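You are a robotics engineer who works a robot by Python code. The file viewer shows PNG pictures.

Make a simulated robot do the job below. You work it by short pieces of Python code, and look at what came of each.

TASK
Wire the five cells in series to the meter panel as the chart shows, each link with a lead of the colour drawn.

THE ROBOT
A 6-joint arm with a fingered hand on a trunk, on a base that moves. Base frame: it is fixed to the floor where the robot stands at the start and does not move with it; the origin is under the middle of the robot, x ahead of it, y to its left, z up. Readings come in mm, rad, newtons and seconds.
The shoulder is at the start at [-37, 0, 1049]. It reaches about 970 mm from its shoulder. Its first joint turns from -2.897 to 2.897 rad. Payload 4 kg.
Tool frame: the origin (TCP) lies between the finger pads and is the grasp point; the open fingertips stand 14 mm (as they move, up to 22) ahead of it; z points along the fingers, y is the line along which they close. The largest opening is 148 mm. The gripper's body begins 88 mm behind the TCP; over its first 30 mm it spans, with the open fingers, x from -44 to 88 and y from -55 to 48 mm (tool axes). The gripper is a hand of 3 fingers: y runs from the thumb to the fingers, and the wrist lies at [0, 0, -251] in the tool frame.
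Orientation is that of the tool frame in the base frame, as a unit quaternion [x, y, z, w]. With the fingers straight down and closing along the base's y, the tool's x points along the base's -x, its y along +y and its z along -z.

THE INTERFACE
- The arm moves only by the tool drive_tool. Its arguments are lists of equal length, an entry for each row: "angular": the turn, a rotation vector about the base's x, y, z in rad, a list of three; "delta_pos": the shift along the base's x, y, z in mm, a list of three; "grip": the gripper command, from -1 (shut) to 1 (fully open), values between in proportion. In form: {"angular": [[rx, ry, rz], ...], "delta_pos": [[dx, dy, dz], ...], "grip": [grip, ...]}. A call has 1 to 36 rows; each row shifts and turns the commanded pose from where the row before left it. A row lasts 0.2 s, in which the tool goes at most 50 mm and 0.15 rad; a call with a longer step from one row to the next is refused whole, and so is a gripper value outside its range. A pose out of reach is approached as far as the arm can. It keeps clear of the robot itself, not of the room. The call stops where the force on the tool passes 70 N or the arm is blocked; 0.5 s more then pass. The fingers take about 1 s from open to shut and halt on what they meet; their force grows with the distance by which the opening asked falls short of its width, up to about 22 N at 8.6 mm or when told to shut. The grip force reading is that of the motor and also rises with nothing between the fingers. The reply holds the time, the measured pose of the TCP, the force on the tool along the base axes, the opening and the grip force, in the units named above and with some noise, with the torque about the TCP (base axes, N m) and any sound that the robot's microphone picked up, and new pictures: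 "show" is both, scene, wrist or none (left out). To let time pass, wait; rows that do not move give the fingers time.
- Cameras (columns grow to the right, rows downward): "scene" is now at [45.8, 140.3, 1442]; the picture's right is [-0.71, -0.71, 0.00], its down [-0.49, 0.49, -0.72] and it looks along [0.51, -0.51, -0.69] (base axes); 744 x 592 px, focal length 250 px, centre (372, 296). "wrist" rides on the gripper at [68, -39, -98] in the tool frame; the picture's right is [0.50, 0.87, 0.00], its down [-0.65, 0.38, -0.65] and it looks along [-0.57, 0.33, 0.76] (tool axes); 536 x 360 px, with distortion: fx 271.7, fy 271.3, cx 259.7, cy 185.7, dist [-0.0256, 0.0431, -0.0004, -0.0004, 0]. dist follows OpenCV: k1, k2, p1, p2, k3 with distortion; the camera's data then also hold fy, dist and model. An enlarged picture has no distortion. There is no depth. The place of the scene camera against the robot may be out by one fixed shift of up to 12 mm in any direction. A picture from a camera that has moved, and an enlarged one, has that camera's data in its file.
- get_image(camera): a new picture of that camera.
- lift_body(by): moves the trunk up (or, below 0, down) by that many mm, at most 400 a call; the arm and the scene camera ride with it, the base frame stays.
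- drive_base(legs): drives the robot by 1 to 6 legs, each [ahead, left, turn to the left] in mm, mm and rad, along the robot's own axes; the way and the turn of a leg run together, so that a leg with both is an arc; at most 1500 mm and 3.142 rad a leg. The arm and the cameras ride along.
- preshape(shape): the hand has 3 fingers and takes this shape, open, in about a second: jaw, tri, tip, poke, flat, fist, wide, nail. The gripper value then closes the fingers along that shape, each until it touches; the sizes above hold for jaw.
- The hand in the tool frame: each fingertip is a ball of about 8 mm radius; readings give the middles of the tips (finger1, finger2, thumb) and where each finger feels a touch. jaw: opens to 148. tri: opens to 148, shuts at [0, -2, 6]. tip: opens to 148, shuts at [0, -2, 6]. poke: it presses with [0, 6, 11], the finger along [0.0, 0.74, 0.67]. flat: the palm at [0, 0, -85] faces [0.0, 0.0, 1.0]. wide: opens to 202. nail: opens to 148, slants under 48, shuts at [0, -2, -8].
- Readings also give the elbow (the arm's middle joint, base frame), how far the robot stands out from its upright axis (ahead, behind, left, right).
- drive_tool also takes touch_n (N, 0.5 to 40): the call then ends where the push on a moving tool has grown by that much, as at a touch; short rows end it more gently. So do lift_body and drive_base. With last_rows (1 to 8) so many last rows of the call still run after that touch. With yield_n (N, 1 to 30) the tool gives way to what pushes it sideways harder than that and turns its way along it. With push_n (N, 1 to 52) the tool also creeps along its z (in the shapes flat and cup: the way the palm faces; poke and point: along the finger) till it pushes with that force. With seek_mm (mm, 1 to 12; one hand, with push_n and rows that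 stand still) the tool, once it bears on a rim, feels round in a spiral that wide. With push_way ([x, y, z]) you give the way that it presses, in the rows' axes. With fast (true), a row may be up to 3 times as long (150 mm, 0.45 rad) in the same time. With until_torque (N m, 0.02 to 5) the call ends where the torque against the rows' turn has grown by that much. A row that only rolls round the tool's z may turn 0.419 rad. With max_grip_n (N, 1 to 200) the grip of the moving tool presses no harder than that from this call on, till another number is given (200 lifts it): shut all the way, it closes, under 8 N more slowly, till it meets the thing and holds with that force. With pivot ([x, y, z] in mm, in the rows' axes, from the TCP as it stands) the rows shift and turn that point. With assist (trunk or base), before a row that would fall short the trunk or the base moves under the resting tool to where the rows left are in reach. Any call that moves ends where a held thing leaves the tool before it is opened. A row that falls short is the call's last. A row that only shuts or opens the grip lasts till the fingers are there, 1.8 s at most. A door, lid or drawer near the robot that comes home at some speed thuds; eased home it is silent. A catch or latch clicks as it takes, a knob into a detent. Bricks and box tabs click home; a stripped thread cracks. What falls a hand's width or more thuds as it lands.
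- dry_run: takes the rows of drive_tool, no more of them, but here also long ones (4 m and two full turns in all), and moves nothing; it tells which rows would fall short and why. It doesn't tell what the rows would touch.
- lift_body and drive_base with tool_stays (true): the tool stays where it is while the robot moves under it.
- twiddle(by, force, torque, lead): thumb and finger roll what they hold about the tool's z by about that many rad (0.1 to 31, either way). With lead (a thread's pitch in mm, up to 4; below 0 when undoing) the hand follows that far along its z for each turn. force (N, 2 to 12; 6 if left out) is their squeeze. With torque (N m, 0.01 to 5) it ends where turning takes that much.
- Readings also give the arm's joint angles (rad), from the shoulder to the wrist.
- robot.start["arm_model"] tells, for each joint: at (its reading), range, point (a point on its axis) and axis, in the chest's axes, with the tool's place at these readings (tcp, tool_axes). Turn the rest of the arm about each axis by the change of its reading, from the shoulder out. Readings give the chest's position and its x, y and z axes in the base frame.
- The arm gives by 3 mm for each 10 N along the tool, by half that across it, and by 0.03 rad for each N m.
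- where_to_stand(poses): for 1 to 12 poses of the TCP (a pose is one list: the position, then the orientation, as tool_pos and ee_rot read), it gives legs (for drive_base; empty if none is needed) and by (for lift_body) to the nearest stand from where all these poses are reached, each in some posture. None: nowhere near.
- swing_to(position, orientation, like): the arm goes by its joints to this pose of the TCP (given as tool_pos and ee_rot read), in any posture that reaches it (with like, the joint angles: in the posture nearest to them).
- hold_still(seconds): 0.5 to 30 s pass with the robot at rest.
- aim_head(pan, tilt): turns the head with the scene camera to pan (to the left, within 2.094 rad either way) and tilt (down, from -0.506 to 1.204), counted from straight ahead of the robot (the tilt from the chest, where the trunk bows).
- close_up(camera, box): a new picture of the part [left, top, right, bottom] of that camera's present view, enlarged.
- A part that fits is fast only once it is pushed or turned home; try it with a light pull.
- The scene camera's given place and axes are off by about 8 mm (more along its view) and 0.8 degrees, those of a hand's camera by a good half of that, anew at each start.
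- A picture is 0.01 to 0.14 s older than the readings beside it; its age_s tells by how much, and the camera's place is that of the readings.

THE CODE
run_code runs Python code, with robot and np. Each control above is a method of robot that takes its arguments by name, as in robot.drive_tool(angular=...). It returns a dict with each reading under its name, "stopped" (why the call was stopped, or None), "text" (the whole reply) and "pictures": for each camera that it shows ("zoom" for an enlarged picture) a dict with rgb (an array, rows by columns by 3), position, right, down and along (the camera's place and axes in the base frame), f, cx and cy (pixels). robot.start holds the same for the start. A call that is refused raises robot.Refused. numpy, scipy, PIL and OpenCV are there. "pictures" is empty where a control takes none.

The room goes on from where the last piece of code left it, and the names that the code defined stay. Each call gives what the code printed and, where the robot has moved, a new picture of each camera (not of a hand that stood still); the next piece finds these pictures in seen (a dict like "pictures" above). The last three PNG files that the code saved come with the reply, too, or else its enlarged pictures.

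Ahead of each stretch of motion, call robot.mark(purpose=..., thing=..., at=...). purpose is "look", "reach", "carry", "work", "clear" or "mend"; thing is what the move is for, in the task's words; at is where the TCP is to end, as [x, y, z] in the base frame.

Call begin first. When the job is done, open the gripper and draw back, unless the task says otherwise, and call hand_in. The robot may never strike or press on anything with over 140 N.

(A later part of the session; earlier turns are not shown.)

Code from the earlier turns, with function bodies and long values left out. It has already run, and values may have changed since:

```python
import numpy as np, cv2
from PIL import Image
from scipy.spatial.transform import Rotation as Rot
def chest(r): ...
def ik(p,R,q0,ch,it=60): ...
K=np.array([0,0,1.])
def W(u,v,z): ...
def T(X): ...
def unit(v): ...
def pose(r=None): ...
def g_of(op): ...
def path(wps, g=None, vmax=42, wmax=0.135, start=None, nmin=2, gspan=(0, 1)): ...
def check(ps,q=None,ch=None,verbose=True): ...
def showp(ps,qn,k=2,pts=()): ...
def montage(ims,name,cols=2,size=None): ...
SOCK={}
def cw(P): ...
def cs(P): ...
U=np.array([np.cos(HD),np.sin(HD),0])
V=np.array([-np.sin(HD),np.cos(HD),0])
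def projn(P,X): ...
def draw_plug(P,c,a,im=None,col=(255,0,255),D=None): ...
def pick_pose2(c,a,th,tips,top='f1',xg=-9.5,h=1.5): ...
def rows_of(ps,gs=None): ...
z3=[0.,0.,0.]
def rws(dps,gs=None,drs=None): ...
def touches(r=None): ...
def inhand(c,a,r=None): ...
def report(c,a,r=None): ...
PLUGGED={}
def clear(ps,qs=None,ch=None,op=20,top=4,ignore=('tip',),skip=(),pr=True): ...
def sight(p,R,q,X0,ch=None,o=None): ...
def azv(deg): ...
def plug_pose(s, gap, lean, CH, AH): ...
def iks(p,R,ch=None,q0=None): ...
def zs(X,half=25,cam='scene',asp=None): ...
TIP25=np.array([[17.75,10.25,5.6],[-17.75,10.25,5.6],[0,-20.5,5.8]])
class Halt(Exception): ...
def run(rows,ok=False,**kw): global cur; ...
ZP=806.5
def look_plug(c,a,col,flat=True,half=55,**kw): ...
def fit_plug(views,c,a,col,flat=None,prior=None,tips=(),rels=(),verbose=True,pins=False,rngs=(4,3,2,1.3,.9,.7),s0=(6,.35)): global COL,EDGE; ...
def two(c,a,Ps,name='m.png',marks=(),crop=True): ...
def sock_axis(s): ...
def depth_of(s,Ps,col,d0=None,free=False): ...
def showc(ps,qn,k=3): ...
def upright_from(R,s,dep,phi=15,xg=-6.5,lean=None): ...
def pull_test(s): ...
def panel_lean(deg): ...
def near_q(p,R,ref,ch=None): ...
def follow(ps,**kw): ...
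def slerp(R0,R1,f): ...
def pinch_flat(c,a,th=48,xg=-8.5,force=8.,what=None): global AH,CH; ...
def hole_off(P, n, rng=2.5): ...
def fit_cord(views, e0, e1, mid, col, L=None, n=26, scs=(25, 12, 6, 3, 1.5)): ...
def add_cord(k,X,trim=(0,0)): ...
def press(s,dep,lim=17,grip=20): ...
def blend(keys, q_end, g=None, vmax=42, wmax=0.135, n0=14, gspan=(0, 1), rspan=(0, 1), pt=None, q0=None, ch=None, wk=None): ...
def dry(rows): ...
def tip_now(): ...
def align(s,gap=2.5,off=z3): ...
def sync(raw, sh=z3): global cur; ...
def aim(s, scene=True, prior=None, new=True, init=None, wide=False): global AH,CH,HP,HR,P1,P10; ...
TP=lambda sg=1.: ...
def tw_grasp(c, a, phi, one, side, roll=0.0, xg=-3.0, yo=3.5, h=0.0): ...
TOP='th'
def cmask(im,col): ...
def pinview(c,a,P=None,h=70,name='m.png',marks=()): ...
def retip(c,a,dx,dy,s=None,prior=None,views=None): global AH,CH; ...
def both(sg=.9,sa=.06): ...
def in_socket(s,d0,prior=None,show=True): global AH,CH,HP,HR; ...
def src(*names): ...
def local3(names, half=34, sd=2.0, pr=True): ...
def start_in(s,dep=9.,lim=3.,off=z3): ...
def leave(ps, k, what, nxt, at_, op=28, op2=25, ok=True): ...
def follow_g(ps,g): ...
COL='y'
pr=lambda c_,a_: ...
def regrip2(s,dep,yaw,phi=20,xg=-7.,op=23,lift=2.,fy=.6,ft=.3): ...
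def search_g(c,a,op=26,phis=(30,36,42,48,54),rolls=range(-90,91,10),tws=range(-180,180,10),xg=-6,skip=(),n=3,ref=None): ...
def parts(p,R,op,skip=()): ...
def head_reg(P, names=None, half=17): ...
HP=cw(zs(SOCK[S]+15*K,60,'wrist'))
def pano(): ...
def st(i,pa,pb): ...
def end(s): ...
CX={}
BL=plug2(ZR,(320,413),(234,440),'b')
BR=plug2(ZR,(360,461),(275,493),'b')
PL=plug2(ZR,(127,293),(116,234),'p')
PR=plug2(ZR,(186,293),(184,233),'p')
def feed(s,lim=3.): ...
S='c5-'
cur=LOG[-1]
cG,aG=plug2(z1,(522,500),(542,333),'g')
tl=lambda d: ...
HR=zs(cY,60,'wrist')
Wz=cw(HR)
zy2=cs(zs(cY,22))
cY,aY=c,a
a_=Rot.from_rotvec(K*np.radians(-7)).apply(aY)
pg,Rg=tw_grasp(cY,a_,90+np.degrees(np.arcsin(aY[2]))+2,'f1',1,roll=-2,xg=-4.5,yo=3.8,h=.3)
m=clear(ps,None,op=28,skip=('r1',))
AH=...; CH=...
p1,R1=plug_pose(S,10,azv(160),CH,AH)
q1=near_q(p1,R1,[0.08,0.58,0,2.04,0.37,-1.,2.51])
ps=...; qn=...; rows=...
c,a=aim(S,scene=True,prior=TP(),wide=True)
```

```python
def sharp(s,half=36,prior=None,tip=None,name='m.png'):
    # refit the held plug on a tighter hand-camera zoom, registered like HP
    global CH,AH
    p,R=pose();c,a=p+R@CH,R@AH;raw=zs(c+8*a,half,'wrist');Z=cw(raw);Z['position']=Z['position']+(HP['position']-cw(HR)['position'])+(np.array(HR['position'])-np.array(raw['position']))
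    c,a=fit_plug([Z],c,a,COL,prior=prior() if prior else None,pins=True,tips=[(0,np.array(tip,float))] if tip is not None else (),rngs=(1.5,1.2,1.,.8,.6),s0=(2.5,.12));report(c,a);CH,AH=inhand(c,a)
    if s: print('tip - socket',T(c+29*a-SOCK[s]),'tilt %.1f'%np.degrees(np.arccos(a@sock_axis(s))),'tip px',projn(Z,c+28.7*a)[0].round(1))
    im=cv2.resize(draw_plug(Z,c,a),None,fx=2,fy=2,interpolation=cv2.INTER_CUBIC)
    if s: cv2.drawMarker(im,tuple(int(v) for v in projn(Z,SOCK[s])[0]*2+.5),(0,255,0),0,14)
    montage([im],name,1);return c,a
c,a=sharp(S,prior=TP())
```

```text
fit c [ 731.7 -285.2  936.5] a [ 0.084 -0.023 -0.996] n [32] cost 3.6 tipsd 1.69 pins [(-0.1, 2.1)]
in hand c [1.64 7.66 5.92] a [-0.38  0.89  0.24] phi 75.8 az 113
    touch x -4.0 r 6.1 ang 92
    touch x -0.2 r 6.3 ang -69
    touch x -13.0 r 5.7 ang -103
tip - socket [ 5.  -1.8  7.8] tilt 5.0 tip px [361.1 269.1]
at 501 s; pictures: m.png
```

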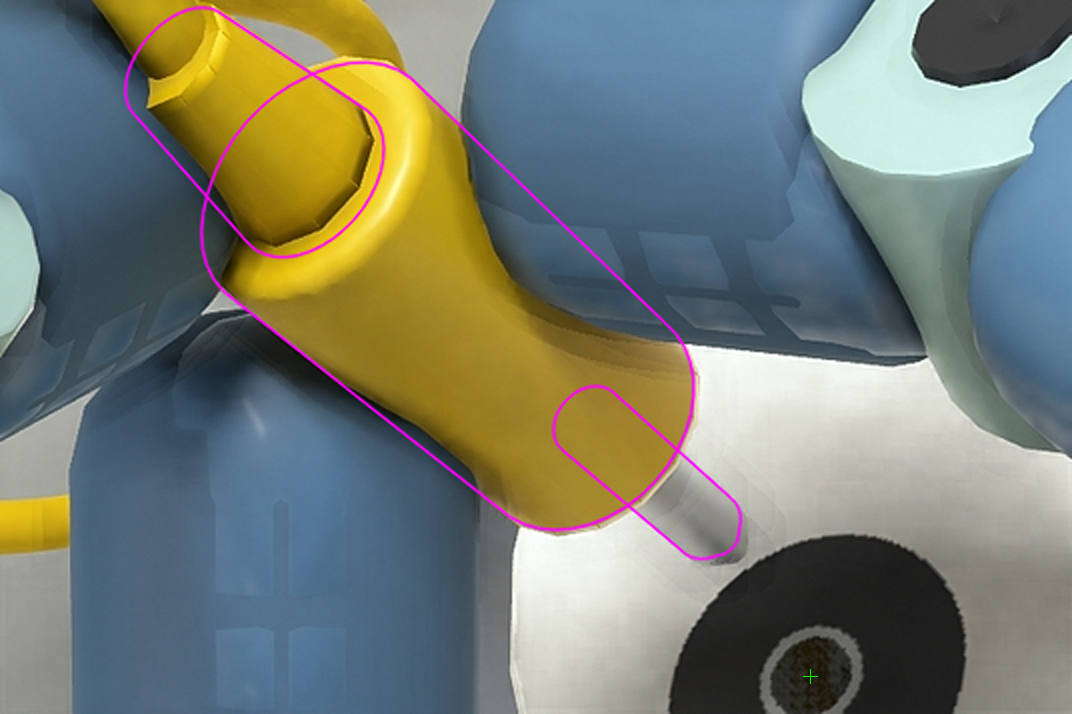

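```python
c,a=sharp(S,prior=TP(),tip=(364.3,273.3),name='a.png')
align(S,3);touches()
c,a=aim(S,scene=False,prior=TP());c,a=sharp(S,prior=TP())
```

```text
fit c [ 731.6 -285.2  936.8] a [ 0.073 -0.026 -0.997] n [30] cost 3.1 tipsd 1.29 pins [(-0.0, 2.6)]
in hand c [1.76 7.45 5.75] a [-0.38  0.89  0.24] phi 76.4 az 113
    touch x -3.7 r 6.1 ang 92
    touch x 0.1 r 6.3 ang -70
    touch x -12.8 r 5.6 ang -103
tip - socket [ 4.5 -1.9  8.1] tilt 4.4 tip px [362.5 275.1]
t 502.0 | uvz [ 726.5 -276.1  939.5] F [-0.3 -0.2 -0.6] w 19.5 gf 10.1 q [0.03, 0.55, 0.0, 2.01, 0.53, -0.98, 2.54] 
    stops so far 1
   tipsW [array([ 723.4, -292.8,  935.7]), array([ 729.5, -270.5,  931.6]), array([ 733.3, -273. ,  949.6])] touchW [array([ 725.8, -287.2,  935.3]), array([ 728.7, -275.3,  931.6]), array([ 731.7, -276.5,  945.7])]
   holes [('c5-', [0.94, 1.18], np.float64(1.54))]
fit c [ 731.7 -283.5  929.6] a [ 0.026  0.014 -1.   ] n [39] cost 6.0 tipsd 1.52 pins [(-0.0, 2.2)]
in hand c [0.99 8.53 7.04] a [-0.4   0.88  0.26] phi 75.1 az 114
    touch x -4.9 r 6.7 ang 74
    touch x -1.0 r 6.5 ang -60
    touch x -15.0 r 5.9 ang -92
tip - socket [3.3 1.  0.8] tilt 1.7 hand vs reading [ 1.9 -1.7 -1. ]
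fit c [ 731.4 -283.5  930.2] a [ 0.004  0.008 -1.   ] n [37] cost 3.9 tipsd 1.92 pins [(-0.0, 2.7)]
in hand c [1.31 8.06 6.55] a [-0.39  0.89  0.24] phi 76.2 az 113
    touch x -4.1 r 6.6 ang 76
    touch x -0.4 r 6.5 ang -63
    touch x -14.5 r 5.8 ang -93
tip - socket [2.3 0.8 1.4] tilt 0.5 tip px [371.2 274.9]
at 502 s; pictures: scene, wrist, a.png, m.png
```

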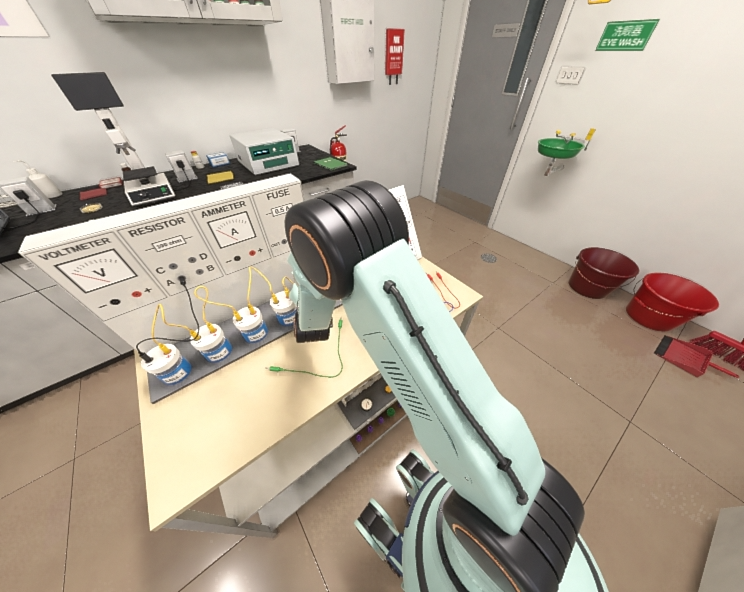

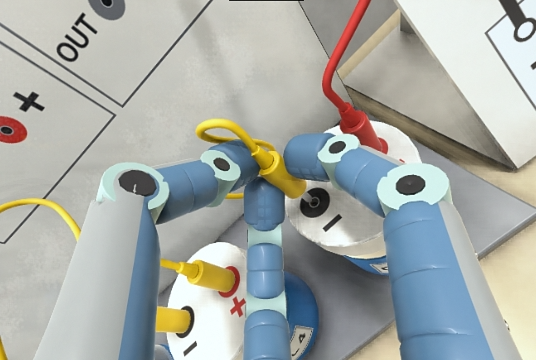

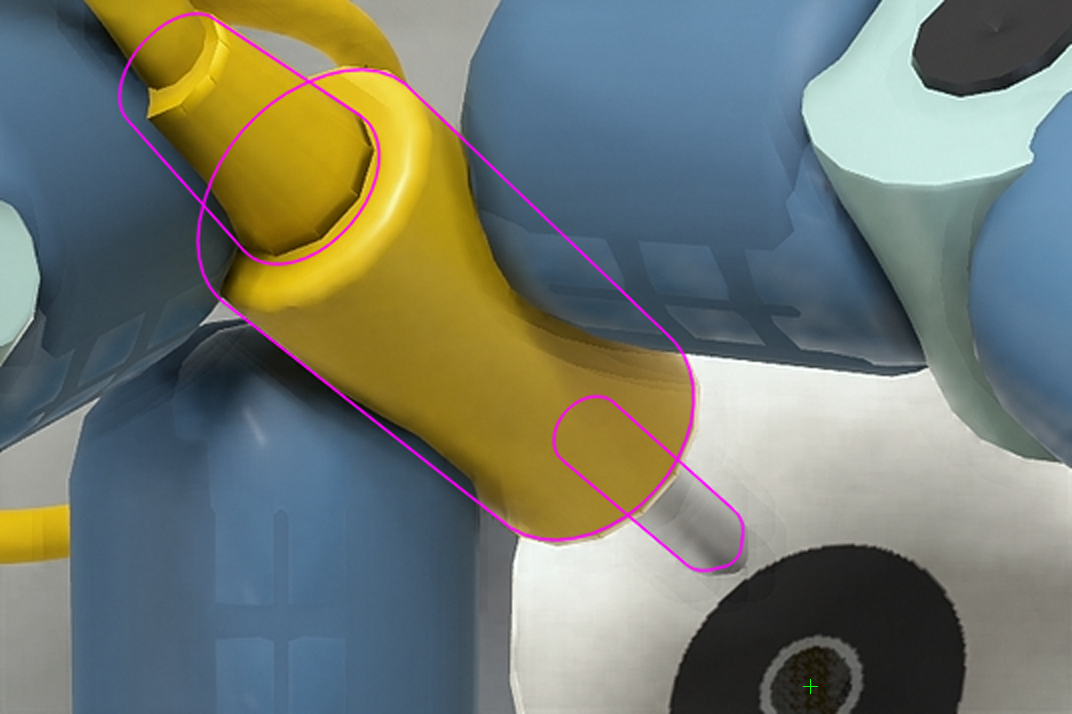

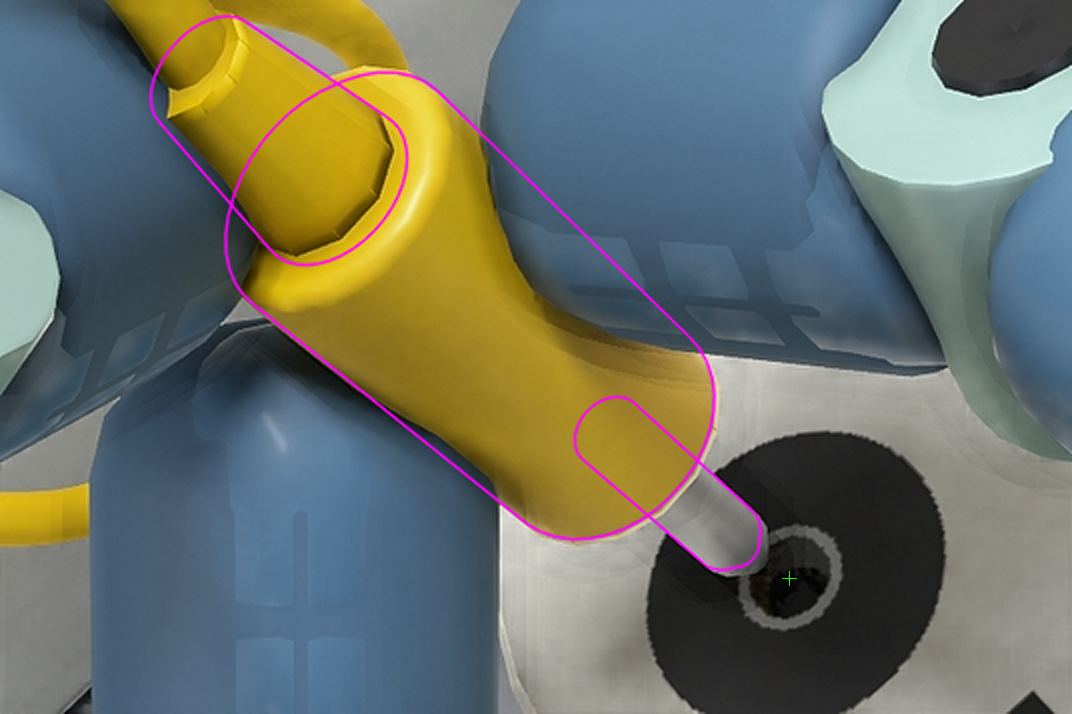

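```python
CH=np.array([1.76,7.45,5.75]);AH=unit([-.385,.893,.235]);print(T(tip_now()-SOCK[S]))
d=start_in(S,10);touches();print(cur['fingertips'])
c,a,dep=in_socket(S,d,prior=TP())
```

```text
[1.6 0.8 2.4]
t 503.9 | uvz [ 724.8 -278.9  930.1] F [-0.1 -0.4  0.1] w 19.4 gf 10.0 q [0.03, 0.57, 0.0, 2.02, 0.52, -0.99, 2.56] STOP: stopped in row 6: the force on the tool changed by as much as was asked; the commanded pos
    stops so far 1
tip [-2.1 -0.2 -6.1]
   tipsW [array([ 723.1, -296.5,  926. ]), array([ 727.5, -272.7,  923.5]), array([ 732.5, -276.2,  940.6])] touchW [array([ 725.2, -291.2,  925.2]), array([ 727.7, -278.3,  923.5]), array([ 730.6, -278.9,  935.8])]
[[14.6, 9.3, 5.3], [-8.7, 3.2, 2.0], [-0.2, -12.8, 3.7]]
fit c [ 729.8 -285.   921.7] a [-0.02   0.021 -1.   ] n [51] cost 10.2 tipsd 0.55 pins 
in hand c [0.92 7.97 6.7 ] a [-0.39  0.89  0.21] phi 77.7 az 114
    touch x -3.6 r 7.4 ang 87
    touch x -1.7 r 6.0 ang -67
    touch x -14.0 r 6.2 ang -93
depth 7.1 tilt 1.6
at 504 s; pictures: scene, wrist, m.png
```

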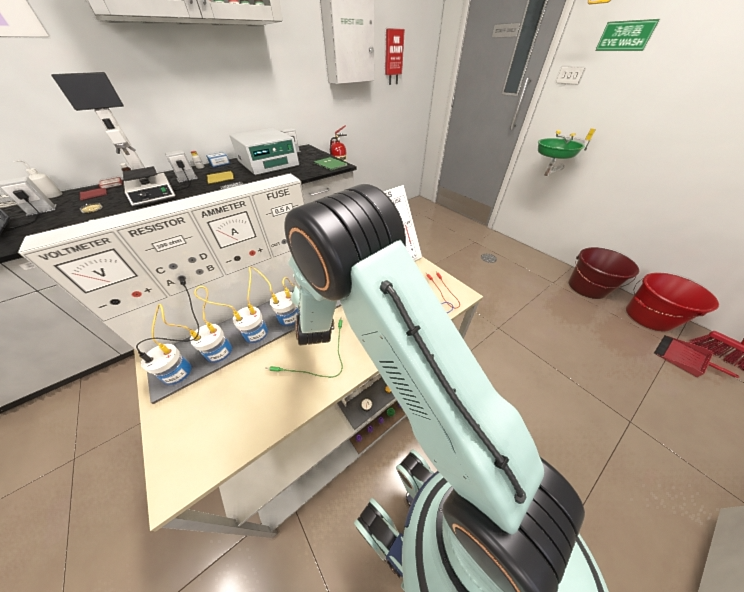

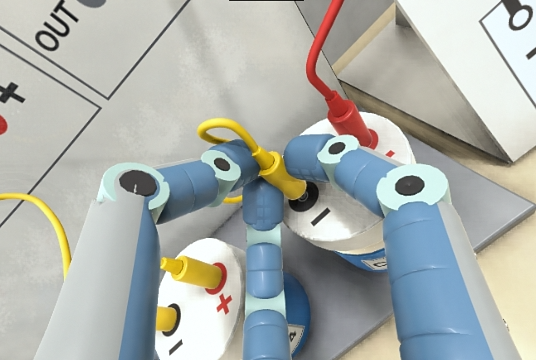

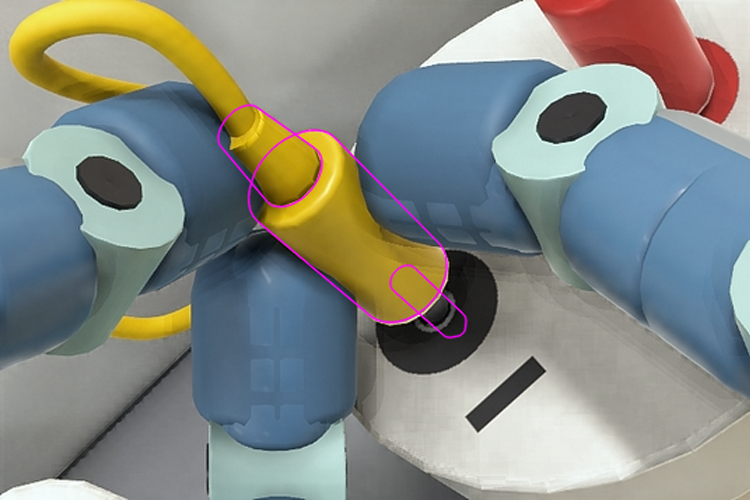

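```python
p,R=pose();print(parts(p-9.5*K,R,8,skip=(S,)))
r=press(S,dep,lim=16,grip=18);print(cur['fingertips'],cur['touch'])
HP=cw(zs(SOCK[S]+15*K,60,'wrist'));Q=cw(zs(SOCK['OUT'],34,'wrist'));o=hole_off(Q,'OUT');print(o)
if o and o[1]>.8: HP['position']=HP['position']-o[0][0]*Q['right']-o[0][1]*Q['down']
c,a,dep=depth_of(S,[HP],'y');two(c,a,[HP])
```

```text
{'tip': (1.0, 'cell5'), 'fin': (-0.5, 'cell5'), 'palm': (47.3, 'cell4'), 'cam': (78.9, 'cord r1'), 'wrist': (64.5, 'cell4')}
t 505.9 | uvz [ 725.2 -277.8  917.7] F [ 0.7  1.  13.8] w 18.7 gf 18.3 q [0.03, 0.61, 0.0, 2.01, 0.51, -1.03, 2.57] 
    heard snap
    stops so far 1
   tipsW [array([ 723.1, -294.5,  917.3]), array([ 727.5, -272.5,  915.1]), array([ 732. , -275.4,  929.1])] touchW [array([ 726.2, -290.3,  916.3]), array([ 726.8, -278.3,  914.5]), array([ 732.4, -278.8,  925.5])]
[[15.3, 6.0, 3.7], [-6.3, 0.0, 0.9], [0.6, -13.2, 2.8]] [[10.4, 4.6, 5.3], [-1.2, 2.5, 2.3], [2.2, -9.1, 5.1]]
None
fit c [ 729.  -283.1  910.6] a [ 0.006 -0.029 -1.   ] n [42] cost 12.1 tipsd 0.41 pins 
depth 18.2 (scan 17.0) tilt 1.7
at 506 s; pictures: scene, wrist, m.png
```

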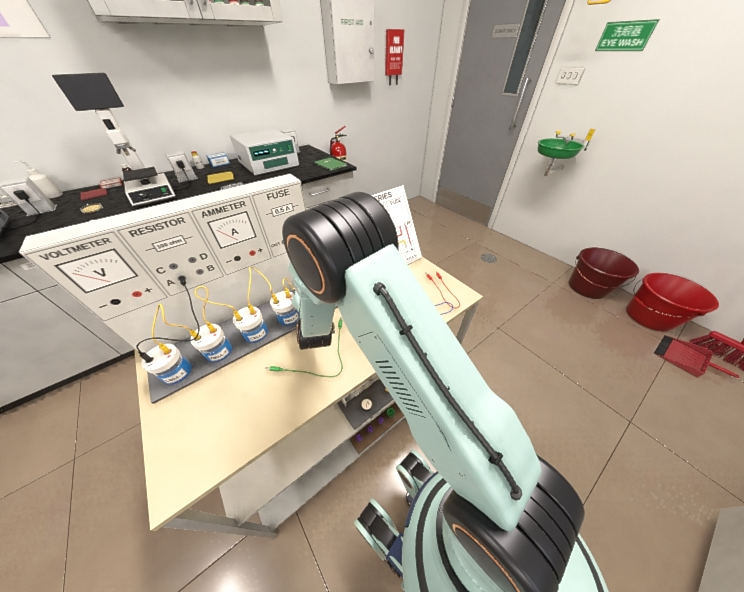

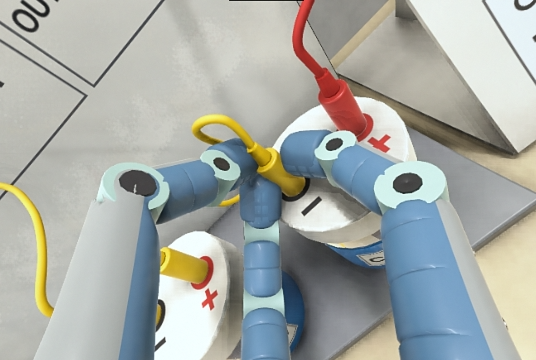

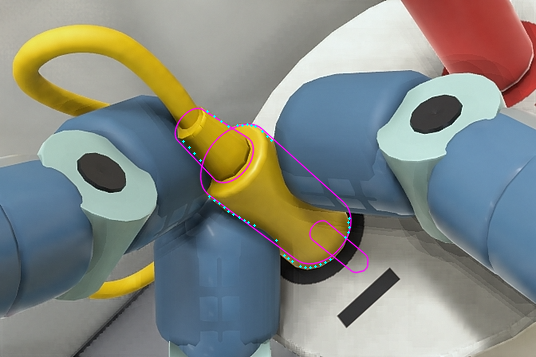

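```python
run(rws([1.8*K,1.7*K]),ok=True);pull_test(S);PLUGGED[S]='y'
cB,aB=BL;LYING={'GR':(cG,aG),'BR':BR,'PL':PL,'PR':PR}
pp,Rp=pick_pose2(cB,aB,47,TIP25,TOP,xg=-8.5);print(parts(pp,Rp,24));qh=near_q(pp+26*K,Rp,[0.96,0.9,0,1.41,0.82,1.41,0.54])
p0,R0=pose();zt=R0[:,2]
rows,ps,qn=blend([p0-30*zt+6*K,p0-75*zt+8*K,W(585,-300,945),W(520,-450,900)],qh,n0=24,rspan=(.12,.95))
showp(ps,qn,2);clear(ps[2:],qn[2:],op=26,skip=(S,));print(len(ps));ok=dry(rows)
```

```text
t 506.6 | uvz [ 724.  -277.3  918.3] F [ 0.8  2.3 10.2] w 18.4 gf 17.8 q [0.03, 0.6, 0.0, 2.01, 0.51, -1.02, 2.57] 
    stops so far 1
t 507.3 | uvz [ 725.6 -277.3  918.2] F [0.1 2.2 4.2] w 18.2 gf 17.5 q [0.03, 0.6, 0.0, 2.01, 0.52, -1.02, 2.57] 
    stops so far 1
t 508.7 | uvz [ 726.3 -278.3  921.1] F [ 1.   1.6 -1.7] w 19.0 gf 18.5 q [0.03, 0.59, 0.0, 2.01, 0.52, -1.01, 2.57] 
    stops so far 1
moved by pull 2.9 pull 1.7
{'tip': (-0.5, 'table'), 'fin': (0.6, 'lying BR'), 'palm': (50.1, 'table'), 'cam': (102.1, 'table'), 'wrist': (66.1, 'table')}
0 [ 726. -278.  921.] z [ 0.91 -0.33 -0.24] q [ 0.03  0.59  0.    2.01  0.52 -1.01  2.57]
2 [ 684. -263.  938.] z [ 0.91 -0.3  -0.28] q [-0.    0.47  0.    2.16  0.52 -1.    2.56]
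4 [ 647. -255.  946.] z [ 0.86 -0.25 -0.45] q [ 0.01  0.31  0.    2.25  0.55 -0.74  2.35]
6 [ 608. -278.  946.] z [ 0.75 -0.21 -0.62] q [ 0.09  0.17  0.    2.29  0.58 -0.43  2.1 ]
8 [ 575. -313.  943.] z [ 0.62 -0.15 -0.77] q [ 0.24  0.1   0.    2.25  0.62 -0.08  1.82]
10 [ 551. -359.  933.] z [ 0.46 -0.03 -0.89] q [0.44 0.13 0.   2.14 0.67 0.3  1.51]
12 [ 533. -409.  917.] z [ 0.32  0.16 -0.93] q [0.65 0.27 0.   1.97 0.71 0.66 1.22]
14 [ 520. -449.  900.] z [ 0.24  0.38 -0.89] q [0.81 0.45 0.   1.78 0.74 0.98 0.96]
16 [ 511. -479.  880.] z [ 0.2   0.58 -0.79] q [0.91 0.65 0.   1.59 0.77 1.26 0.74]
18 [ 504. -505.  855.] z [ 0.18  0.71 -0.68] q [0.97 0.84 0.   1.4  0.79 1.46 0.58]
19 [ 502. -515.  845.] z [ 0.19  0.71 -0.68] q [0.98 0.87 0.   1.37 0.79 1.46 0.58]
clear [('lying BR', (19, 'tip', 17)), ('cell4', (28, 'fin', 0)), ('cell5', (28, 'tip', 0)), ('table', (31, 'fin', 17))]
20
dry: every row is in reach
at 509 s; pictures: scene, wrist
```

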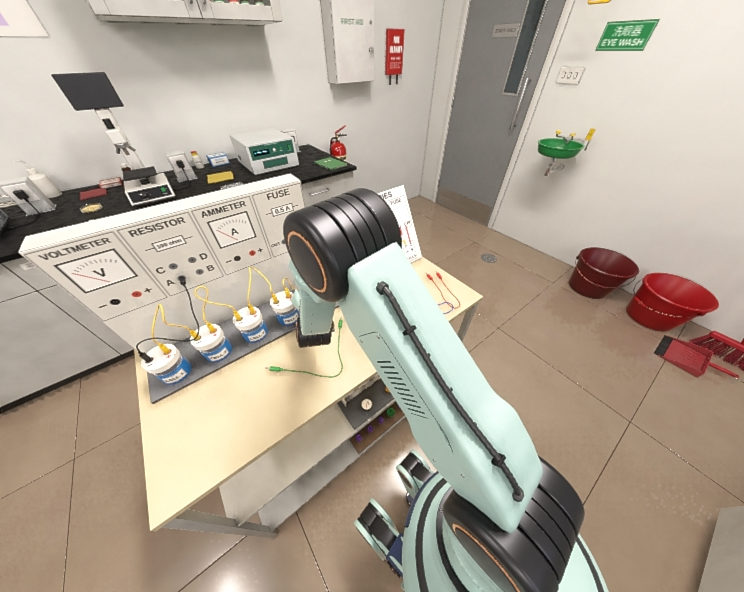

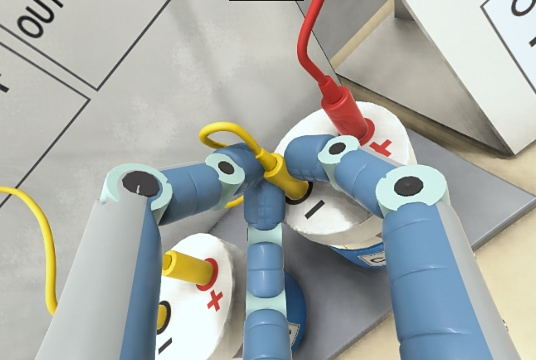

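```python
def leave(ps,k,what,nxt,at_,op=None,op2=25,up=z3):
    # open well past the held width, check that the fingers are free, draw back, then go on to the next thing
    op=op or max(28,cur['grip_width']+12)
    robot.mark(purpose='clear',thing=what,at=[float(x) for x in ps[k][0]])
    run(rws([up],[g_of(op)]),ok=True);touches()
    if sum(t is not None for t in cur.get('touch',[]))>=2: raise Halt('still touching')
    run(rows_of([pose()]+list(ps[1:k+1])),ok=True)
    robot.mark(purpose='reach',thing=nxt,at=[float(x) for x in at_])
    follow_g(ps[k:],g_of(op2))
leave(ps,3,'fourth yellow lead, plugged into cell 5 minus','blue lead, first plug',pp,op=31,up=1.5*K)
COL='b';S='M-';c,a,Pw=look_plug(cB,aB,'b');print(cur['fingertips'])
Image.fromarray(cs(zs(W(740,-230,950),36))['rgb']).save('a.png')
```

```text
t 509.4 | uvz [ 725.  -278.1  922.7] F [-0.8  0.8 -0.1] w 23.7 gf 0.0 q [0.03, 0.58, 0.0, 2.01, 0.52, -1.0, 2.57] 
    stops so far 1
   tipsW [array([ 722.7, -297.1,  917.5]), array([ 727.7, -269.7,  914.9]), array([ 732.4, -275.4,  933.8])] touchW [None, array([ 727. , -277.3,  915.3]), array([ 729.7, -282.1,  932.5])]
Traceback (most recent call last):
  File "code326", line 10, in <module>
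    leave(ps,3,'fourth yellow lead, plugged into cell 5 minus','blue lead, first plug',pp,op=31,up=1.5*K)
    ~~~~~^^^^^^^^^^^^^^^^^^^^^^^^^^^^^^^^^^^^^^^^^^^^^^^^^^^^^^^^^^^^^^^^^^^^^^^^^^^^^^^^^^^^^^^^^^^^^^^^
  File "code326", line 6, in leave
    if sum(t is not None for t in cur.get('touch',[]))>=2: raise Halt('still touching')
                                                           ^^^^^^^^^^^^^^^^^^^^^^^^^^^^
Halt: still touching
at 509 s; pictures: scene, wrist
```

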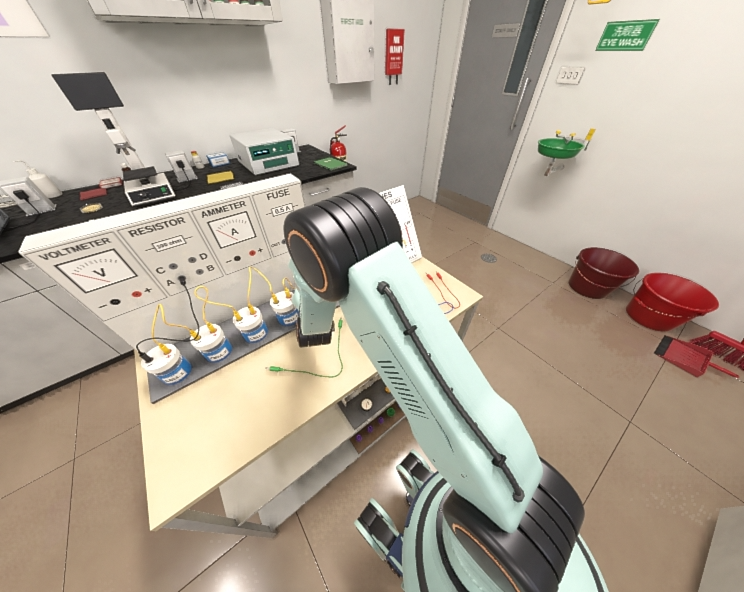

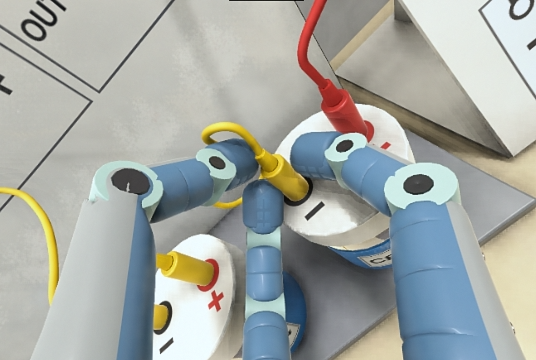

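```python
r=robot.get_image(camera='wrist');print(r.get('grip_width'),r.get('fingertips'),r.get('touch'))
if sum(t is not None for t in r.get('touch',[]))<2:
    run(rows_of([pose()]+list(ps[1:4])),ok=True)
    robot.mark(purpose='reach',thing='blue lead, first plug',at=[float(x) for x in pp])
    follow_g(ps[3:],g_of(25))
    COL='b';S='M-';c,a,Pw=look_plug(cB,aB,'b');print(cur['fingertips'])
    Image.fromarray(cs(zs(W(740,-230,950),36))['rgb']).save('a.png')
```

```text
None None None
t 510.5 | uvz [ 665.  -253.3  945. ] F [-0.2  0.2  0. ] w 29.8 gf 0.1 q [-0.01, 0.39, 0.0, 2.21, 0.54, -0.88, 2.46] 
    stops so far 1
t 514.7 | uvz [ 502.5 -517.   846.2] F [-0.7 -0.7  0. ] w 24.3 gf 0.0 q [0.98, 0.87, 0.0, 1.36, 0.79, 1.46, 0.58] 
    stops so far 1
fit c [ 501.4 -506.5  806.5] a [0.261 0.965 0.002] n [43] cost 3.3 tipsd 0.68 pins 
[[16.8, 9.8, 6.3], [-16.9, 10.6, 5.7], [0.4, -20.1, 5.5]]
at 515 s; pictures: scene, wrist, m.png, a.png
```

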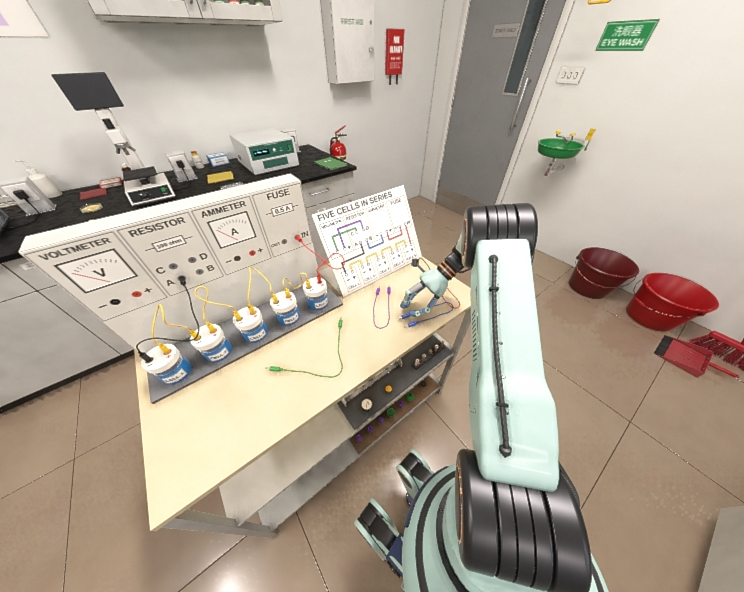

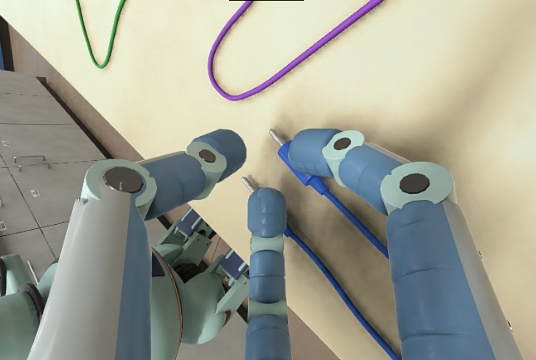

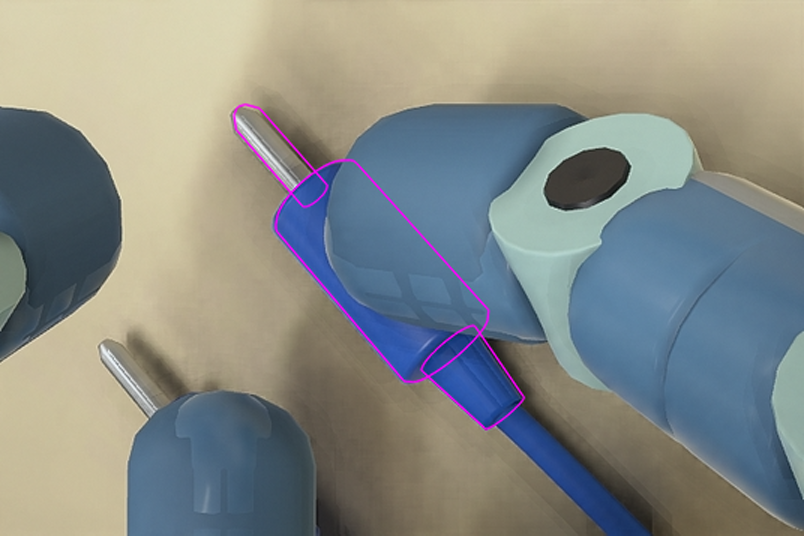

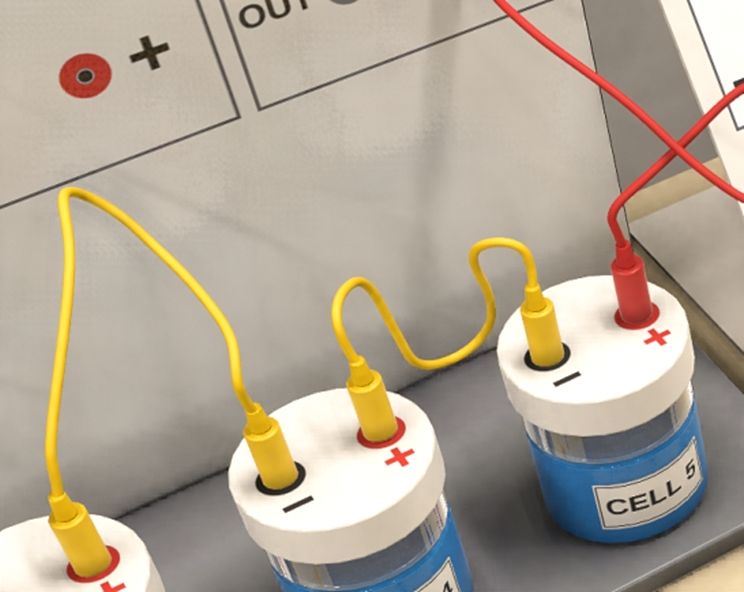

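```python
def look2(c,a,col,half=55,**kw):
    global HR
    HR=zs(c,half,'wrist');p=pose()[0];sync(HR);P=cw(HR);c,a=fit_plug([P],c,a,col,flat=ZP,**kw);print('hand vs reading',T(pose()[0]-p),'az %.0f'%np.degrees(np.arctan2(a@V,a@U)))
    montage([cv2.resize(draw_plug(P,c,a),None,fx=1.5,fy=1.5,interpolation=cv2.INTER_CUBIC)],'m.png',1);return c,unit([a[0],a[1],0]),P
def seat_pair():
    # if the pair closed high on the plug, press a little to seat it
    f=np.array(cur['fingertips']);sp=np.linalg.norm(f[0]-f[1]);print('pair spacing %.1f'%sp)
    if sp<23.6 and cur['force'][2]<4.5:
        run(rws([-1.*K,-.8*K,z3]),ok=True);touches();f=np.array(cur['fingertips']);print('pair spacing %.1f'%np.linalg.norm(f[0]-f[1]))
cB,aB,Pw=look2(c,a,'b')
pinch_flat(cB-.8*np.cross(K,aB),aB,th=47);seat_pair();print(cur['fingertips'],cur['touch'])
```

```text
fit c [ 501.5 -506.5  806.5] a [0.262 0.965 0.003] n [42] cost 3.2 tipsd 0.68 pins 
hand vs reading [-0.6  1.9  1.1] az 75
t 517.0 | uvz [ 499.9 -513.9  817.9] F [-1.3 -0.1  9.1] w 25.4 gf 0.0 q [0.97, 0.92, 0.0, 1.37, 0.8, 1.42, 0.55] 
    stops so far 1
   tipsW [array([ 515.3, -519.6,  809. ]), array([ 483. , -510.7,  808.3]), array([ 504.8, -496.9,  828.9])] touchW [array([ 517.9, -522.1,  799.7]), array([ 479.8, -512. ,  800.3]), None]
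t 518.3 | uvz [ 501.3 -514.4  813.5] F [-0.4  1.2  1.5] w 18.7 gf 7.7 q [0.97, 0.92, 0.0, 1.36, 0.81, 1.42, 0.55] 
    stops so far 1
   tipsW [array([ 513. , -517.7,  808.9]), array([ 489.7, -511.6,  809. ]), array([ 503.3, -504.8,  818.6])] touchW [array([ 507.1, -516.6,  806.6]), array([ 493.8, -512.3,  807.3]), array([ 503.7, -506.2,  812.2])]
pair spacing 24.1
[[12.1, 3.5, 3.0], [-12.0, 3.5, 2.8], [-0.6, -10.4, 3.7]] [[6.1, 5.5, 4.2], [-7.8, 4.5, 4.2], [0.1, -4.8, 7.1]]
at 518 s; pictures: scene, wrist, m.png
```

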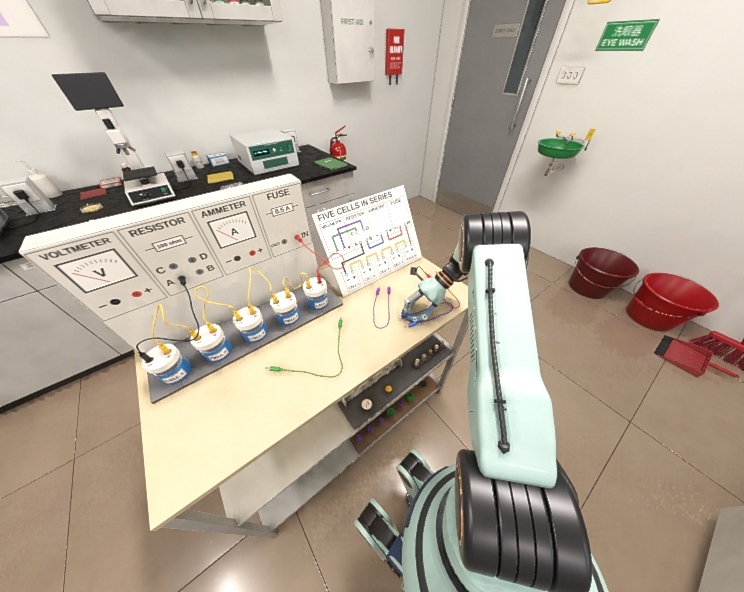

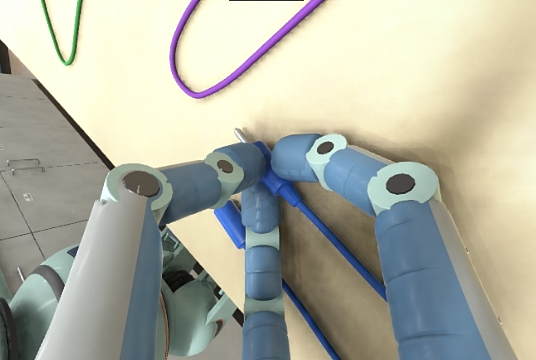

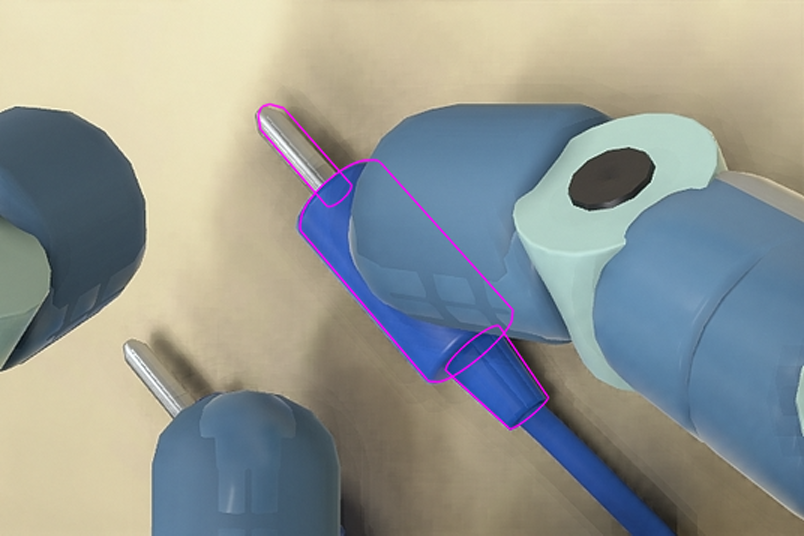

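```python
CH,AH=inhand(cB+.3*K,aB);p1,R1=plug_pose(S,10,panel_lean(-35),CH,AH)
robot.mark(purpose='carry',thing='blue lead, first plug to the ammeter minus',at=[float(x) for x in p1])
run(rws([3*K,6*K,8*K+V,9*K+2*V]),ok=True);touches();print(cur['fingertips'],cur['touch'])
c,a=aim(None,scene=False,prior=both());LYING.pop('BR')
Pz=cs(zs(W(760,-250,940),30));X=fit_cord([Pz],end('c4+'),end('c5-'),[W(745,-222,962),W(775,-235,930),W(785,-255,905),W(775,-275,930),W(745,-283,962)],'y',L=247,scs=(12,6,3,1.5));CX['y4']=X;add_cord('y4',X,(6,6));print(np.array([T(x) for x in X[2::3]]).round().tolist())
def panel_opts(s,leans,ch=None,q0=None,CH_=None,AH_=None):
    CH_=CH if CH_ is None else CH_;AH_=AH if AH_ is None else AH_
    for l in leans:
        p1,R1=plug_pose(s,-9,panel_lean(l),CH_,AH_);p2,R2=upright_from(R1,s,14,21,-7)
        for q in [q for q in iks(p1,R1,ch,q0) if q[5]>0][:1] or iks(p1,R1,ch,q0)[:1]:
            ps_=[(p1+(p2-p1)*f,slerp(R1,R2,f)) for f in np.linspace(0,1,9)];qs=check(ps_,q,ch,verbose=False);e=ik(p2,R2,qs[-1],ch or chest(cur))[1]
            print(s,l,np.round(q,2).tolist(),'->',np.round(qs[-1][4:],2).tolist(),'err %.3f min q6 %.2f'%(e,np.abs(qs[:,5]).min()),'sight',sight(p1,R1,q,SOCK[s],ch)[0])
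            print('      ',clear([(p1,R1)],[q],ch,op=12,pr=False,top=4,skip=(s,)),clear([(p2,R2)],[qs[-1]],ch,op=22,pr=False,top=4,skip=(s,)))
panel_opts(S,(-60,-45,-30,-15,15,30,45,60))
```

```text
t 519.6 | uvz [ 500.  -510.1  839.7] F [ 0.1 -0.7 -0.5] w 18.7 gf 7.5 q [0.98, 0.87, 0.0, 1.39, 0.8, 1.44, 0.57] 
    stops so far 1
   tipsW [array([ 511.6, -513.5,  835.1]), array([ 488.3, -507.3,  835.2]), array([ 502. , -500.5,  844.8])] touchW [array([ 505.5, -512.3,  832.9]), array([ 494.2, -508.9,  832.9]), array([ 502.2, -502.2,  838.1])]
[[12.1, 3.5, 3.0], [-12.0, 3.5, 2.8], [-0.6, -10.4, 3.7]] [[5.9, 5.4, 4.2], [-5.9, 5.2, 4.3], [0.1, -4.4, 7.1]]
fit c [ 501.4 -505.5  831.7] a [0.198 0.98  0.028] n [15] cost 2.8 tipsd 1.94 pins [(-0.0, 1.3)]
in hand c [-0.75  1.    9.78] a [-0.07 -0.7   0.71] phi 44.6 az -95
    touch x -7.5 r 6.2 ang -87
    touch x -6.5 r 5.7 ang 78
    touch x 1.8 r 5.8 ang -14
cord length 246
[[744.0, -215.0, 946.0], [769.0, -226.0, 936.0], [792.0, -231.0, 919.0], [811.0, -245.0, 902.0], [811.0, -273.0, 897.0], [794.0, -293.0, 909.0], [770.0, -292.0, 926.0], [745.0, -290.0, 941.0]]
M- -60 [0.23, 0.61, 0.0, 1.45, 1.78, 0.78, 2.26] -> [2.72, 0.74, 1.45] err 0.000 min q6 0.70 sight -6
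       [('cord y3', (-8, 'fin', 0)), ('panel', (3, 'tip', 0)), ('cord r1', (36, 'cam', 0)), ('cord y4', (44, 'cam', 0))] [('cord y3', (0, 'fin', 0)), ('panel', (5, 'tip', 0)), ('cord y4', (22, 'cam', 0)), ('plug c4+', (31, 'cam', 0))]
M- -45 [0.18, 0.55, 0.0, 1.44, 1.54, 0.58, 2.32] -> [2.8, 0.6, 1.16] err 0.000 min q6 0.49 sight -9
       [('cord y3', (-9, 'fin', 0)), ('panel', (3, 'tip', 0)), ('cord r1', (41, 'cam', 0)), ('plug IN', (51, 'cam', 0))] [('cord y3', (0, 'fin', 0)), ('panel', (5, 'tip', 0)), ('plug c4-', (47, 'fin', 0)), ('cord y4', (48, 'cam', 0))]
M- -30 [0.12, 0.51, 0.0, 1.41, 1.15, 0.39, 2.54] -> [2.86, 0.49, 0.78] err 0.120 min q6 0.28 sight -8
       [('cord y3', (-3, 'fin', 0)), ('panel', (3, 'tip', 0)), ('cord y4', (63, 'fin', 0)), ('cord r1', (67, 'cam', 0))] [('cord y3', (-5, 'fin', 0)), ('panel', (5, 'tip', 0)), ('plug c4-', (51, 'fin', 0)), ('cord y2', (54, 'fin', 0))]
M- -15 [0.04, 0.49, 0.0, 1.38, -2.73, -0.29, -0.05] -> [0.12, -0.43, -2.86] err 0.000 min q6 0.06 sight -10
       [('cord y3', (2, 'fin', 0)), ('panel', (3, 'tip', 0)), ('cord y2', (62, 'fin', 0)), ('cord y4', (73, 'fin', 0))] [('cord y3', (-7, 'fin', 0)), ('panel', (5, 'tip', 0)), ('cord y2', (50, 'fin', 0)), ('cord y4', (56, 'fin', 0))]
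M- 15 [-0.13, 0.54, 0.0, 1.29, -0.85, 0.52, -2.29] -> [-2.42, 0.5, -0.74] err 0.000 min q6 0.37 sight -25
       [('panel', (3, 'tip', 0)), ('cord y3', (12, 'tip', 0)), ('cord y2', (47, 'fin', 0)), ('cord k', (85, 'fin', 0))] [('cord y3', (3, 'fin', 0)), ('panel', (5, 'tip', 0)), ('cord y2', (49, 'palm', 0)), ('plug c3+', (65, 'fin', 0))]
M- 30 [-0.2, 0.6, 0.0, 1.25, -1.12, 0.71, -2.21] -> [-2.28, 0.61, -1.09] err 0.000 min q6 0.55 sight -26
       [('panel', (3, 'tip', 0)), ('cord y3', (15, 'tip', 0)), ('cord y2', (37, 'palm', 0)), ('plug c3+', (78, 'fin', 0))] [('panel', (5, 'tip', 0)), ('cord y3', (9, 'fin', 0)), ('cord y2', (39, 'palm', 0)), ('plug c3+', (56, 'fin', 0))]
M- 45 [-0.26, 0.67, 0.0, 1.2, -1.32, 0.89, -2.21] -> [-2.22, 0.74, -1.37] err 0.000 min q6 0.72 sight -31
       [('panel', (3, 'tip', 0)), ('cord y2', (13, 'palm', 0)), ('cord y3', (18, 'tip', 0)), ('cord k', (61, 'palm', 0))] [('panel', (5, 'tip', 0)), ('cord y3', (14, 'fin', 0)), ('cord y2', (28, 'palm', 0)), ('plug c3+', (48, 'fin', 0))]
M- 60 [-0.3, 0.75, 0.0, 1.16, -1.49, 1.05, -2.26] -> [-2.22, 0.86, -1.6] err 0.000 min q6 0.86 sight -51
       [('cord y2', (-3, 'palm', 0)), ('panel', (3, 'tip', 0)), ('cord y3', (19, 'tip', 0)), ('cord k', (41, 'palm', 0))] [('panel', (5, 'tip', 0)), ('cord y3', (5, 'fin', 0)), ('cord y2', (21, 'palm', 0)), ('plug c3+', (41, 'fin', 0))]
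at 520 s; pictures: scene, wrist, m.png
```

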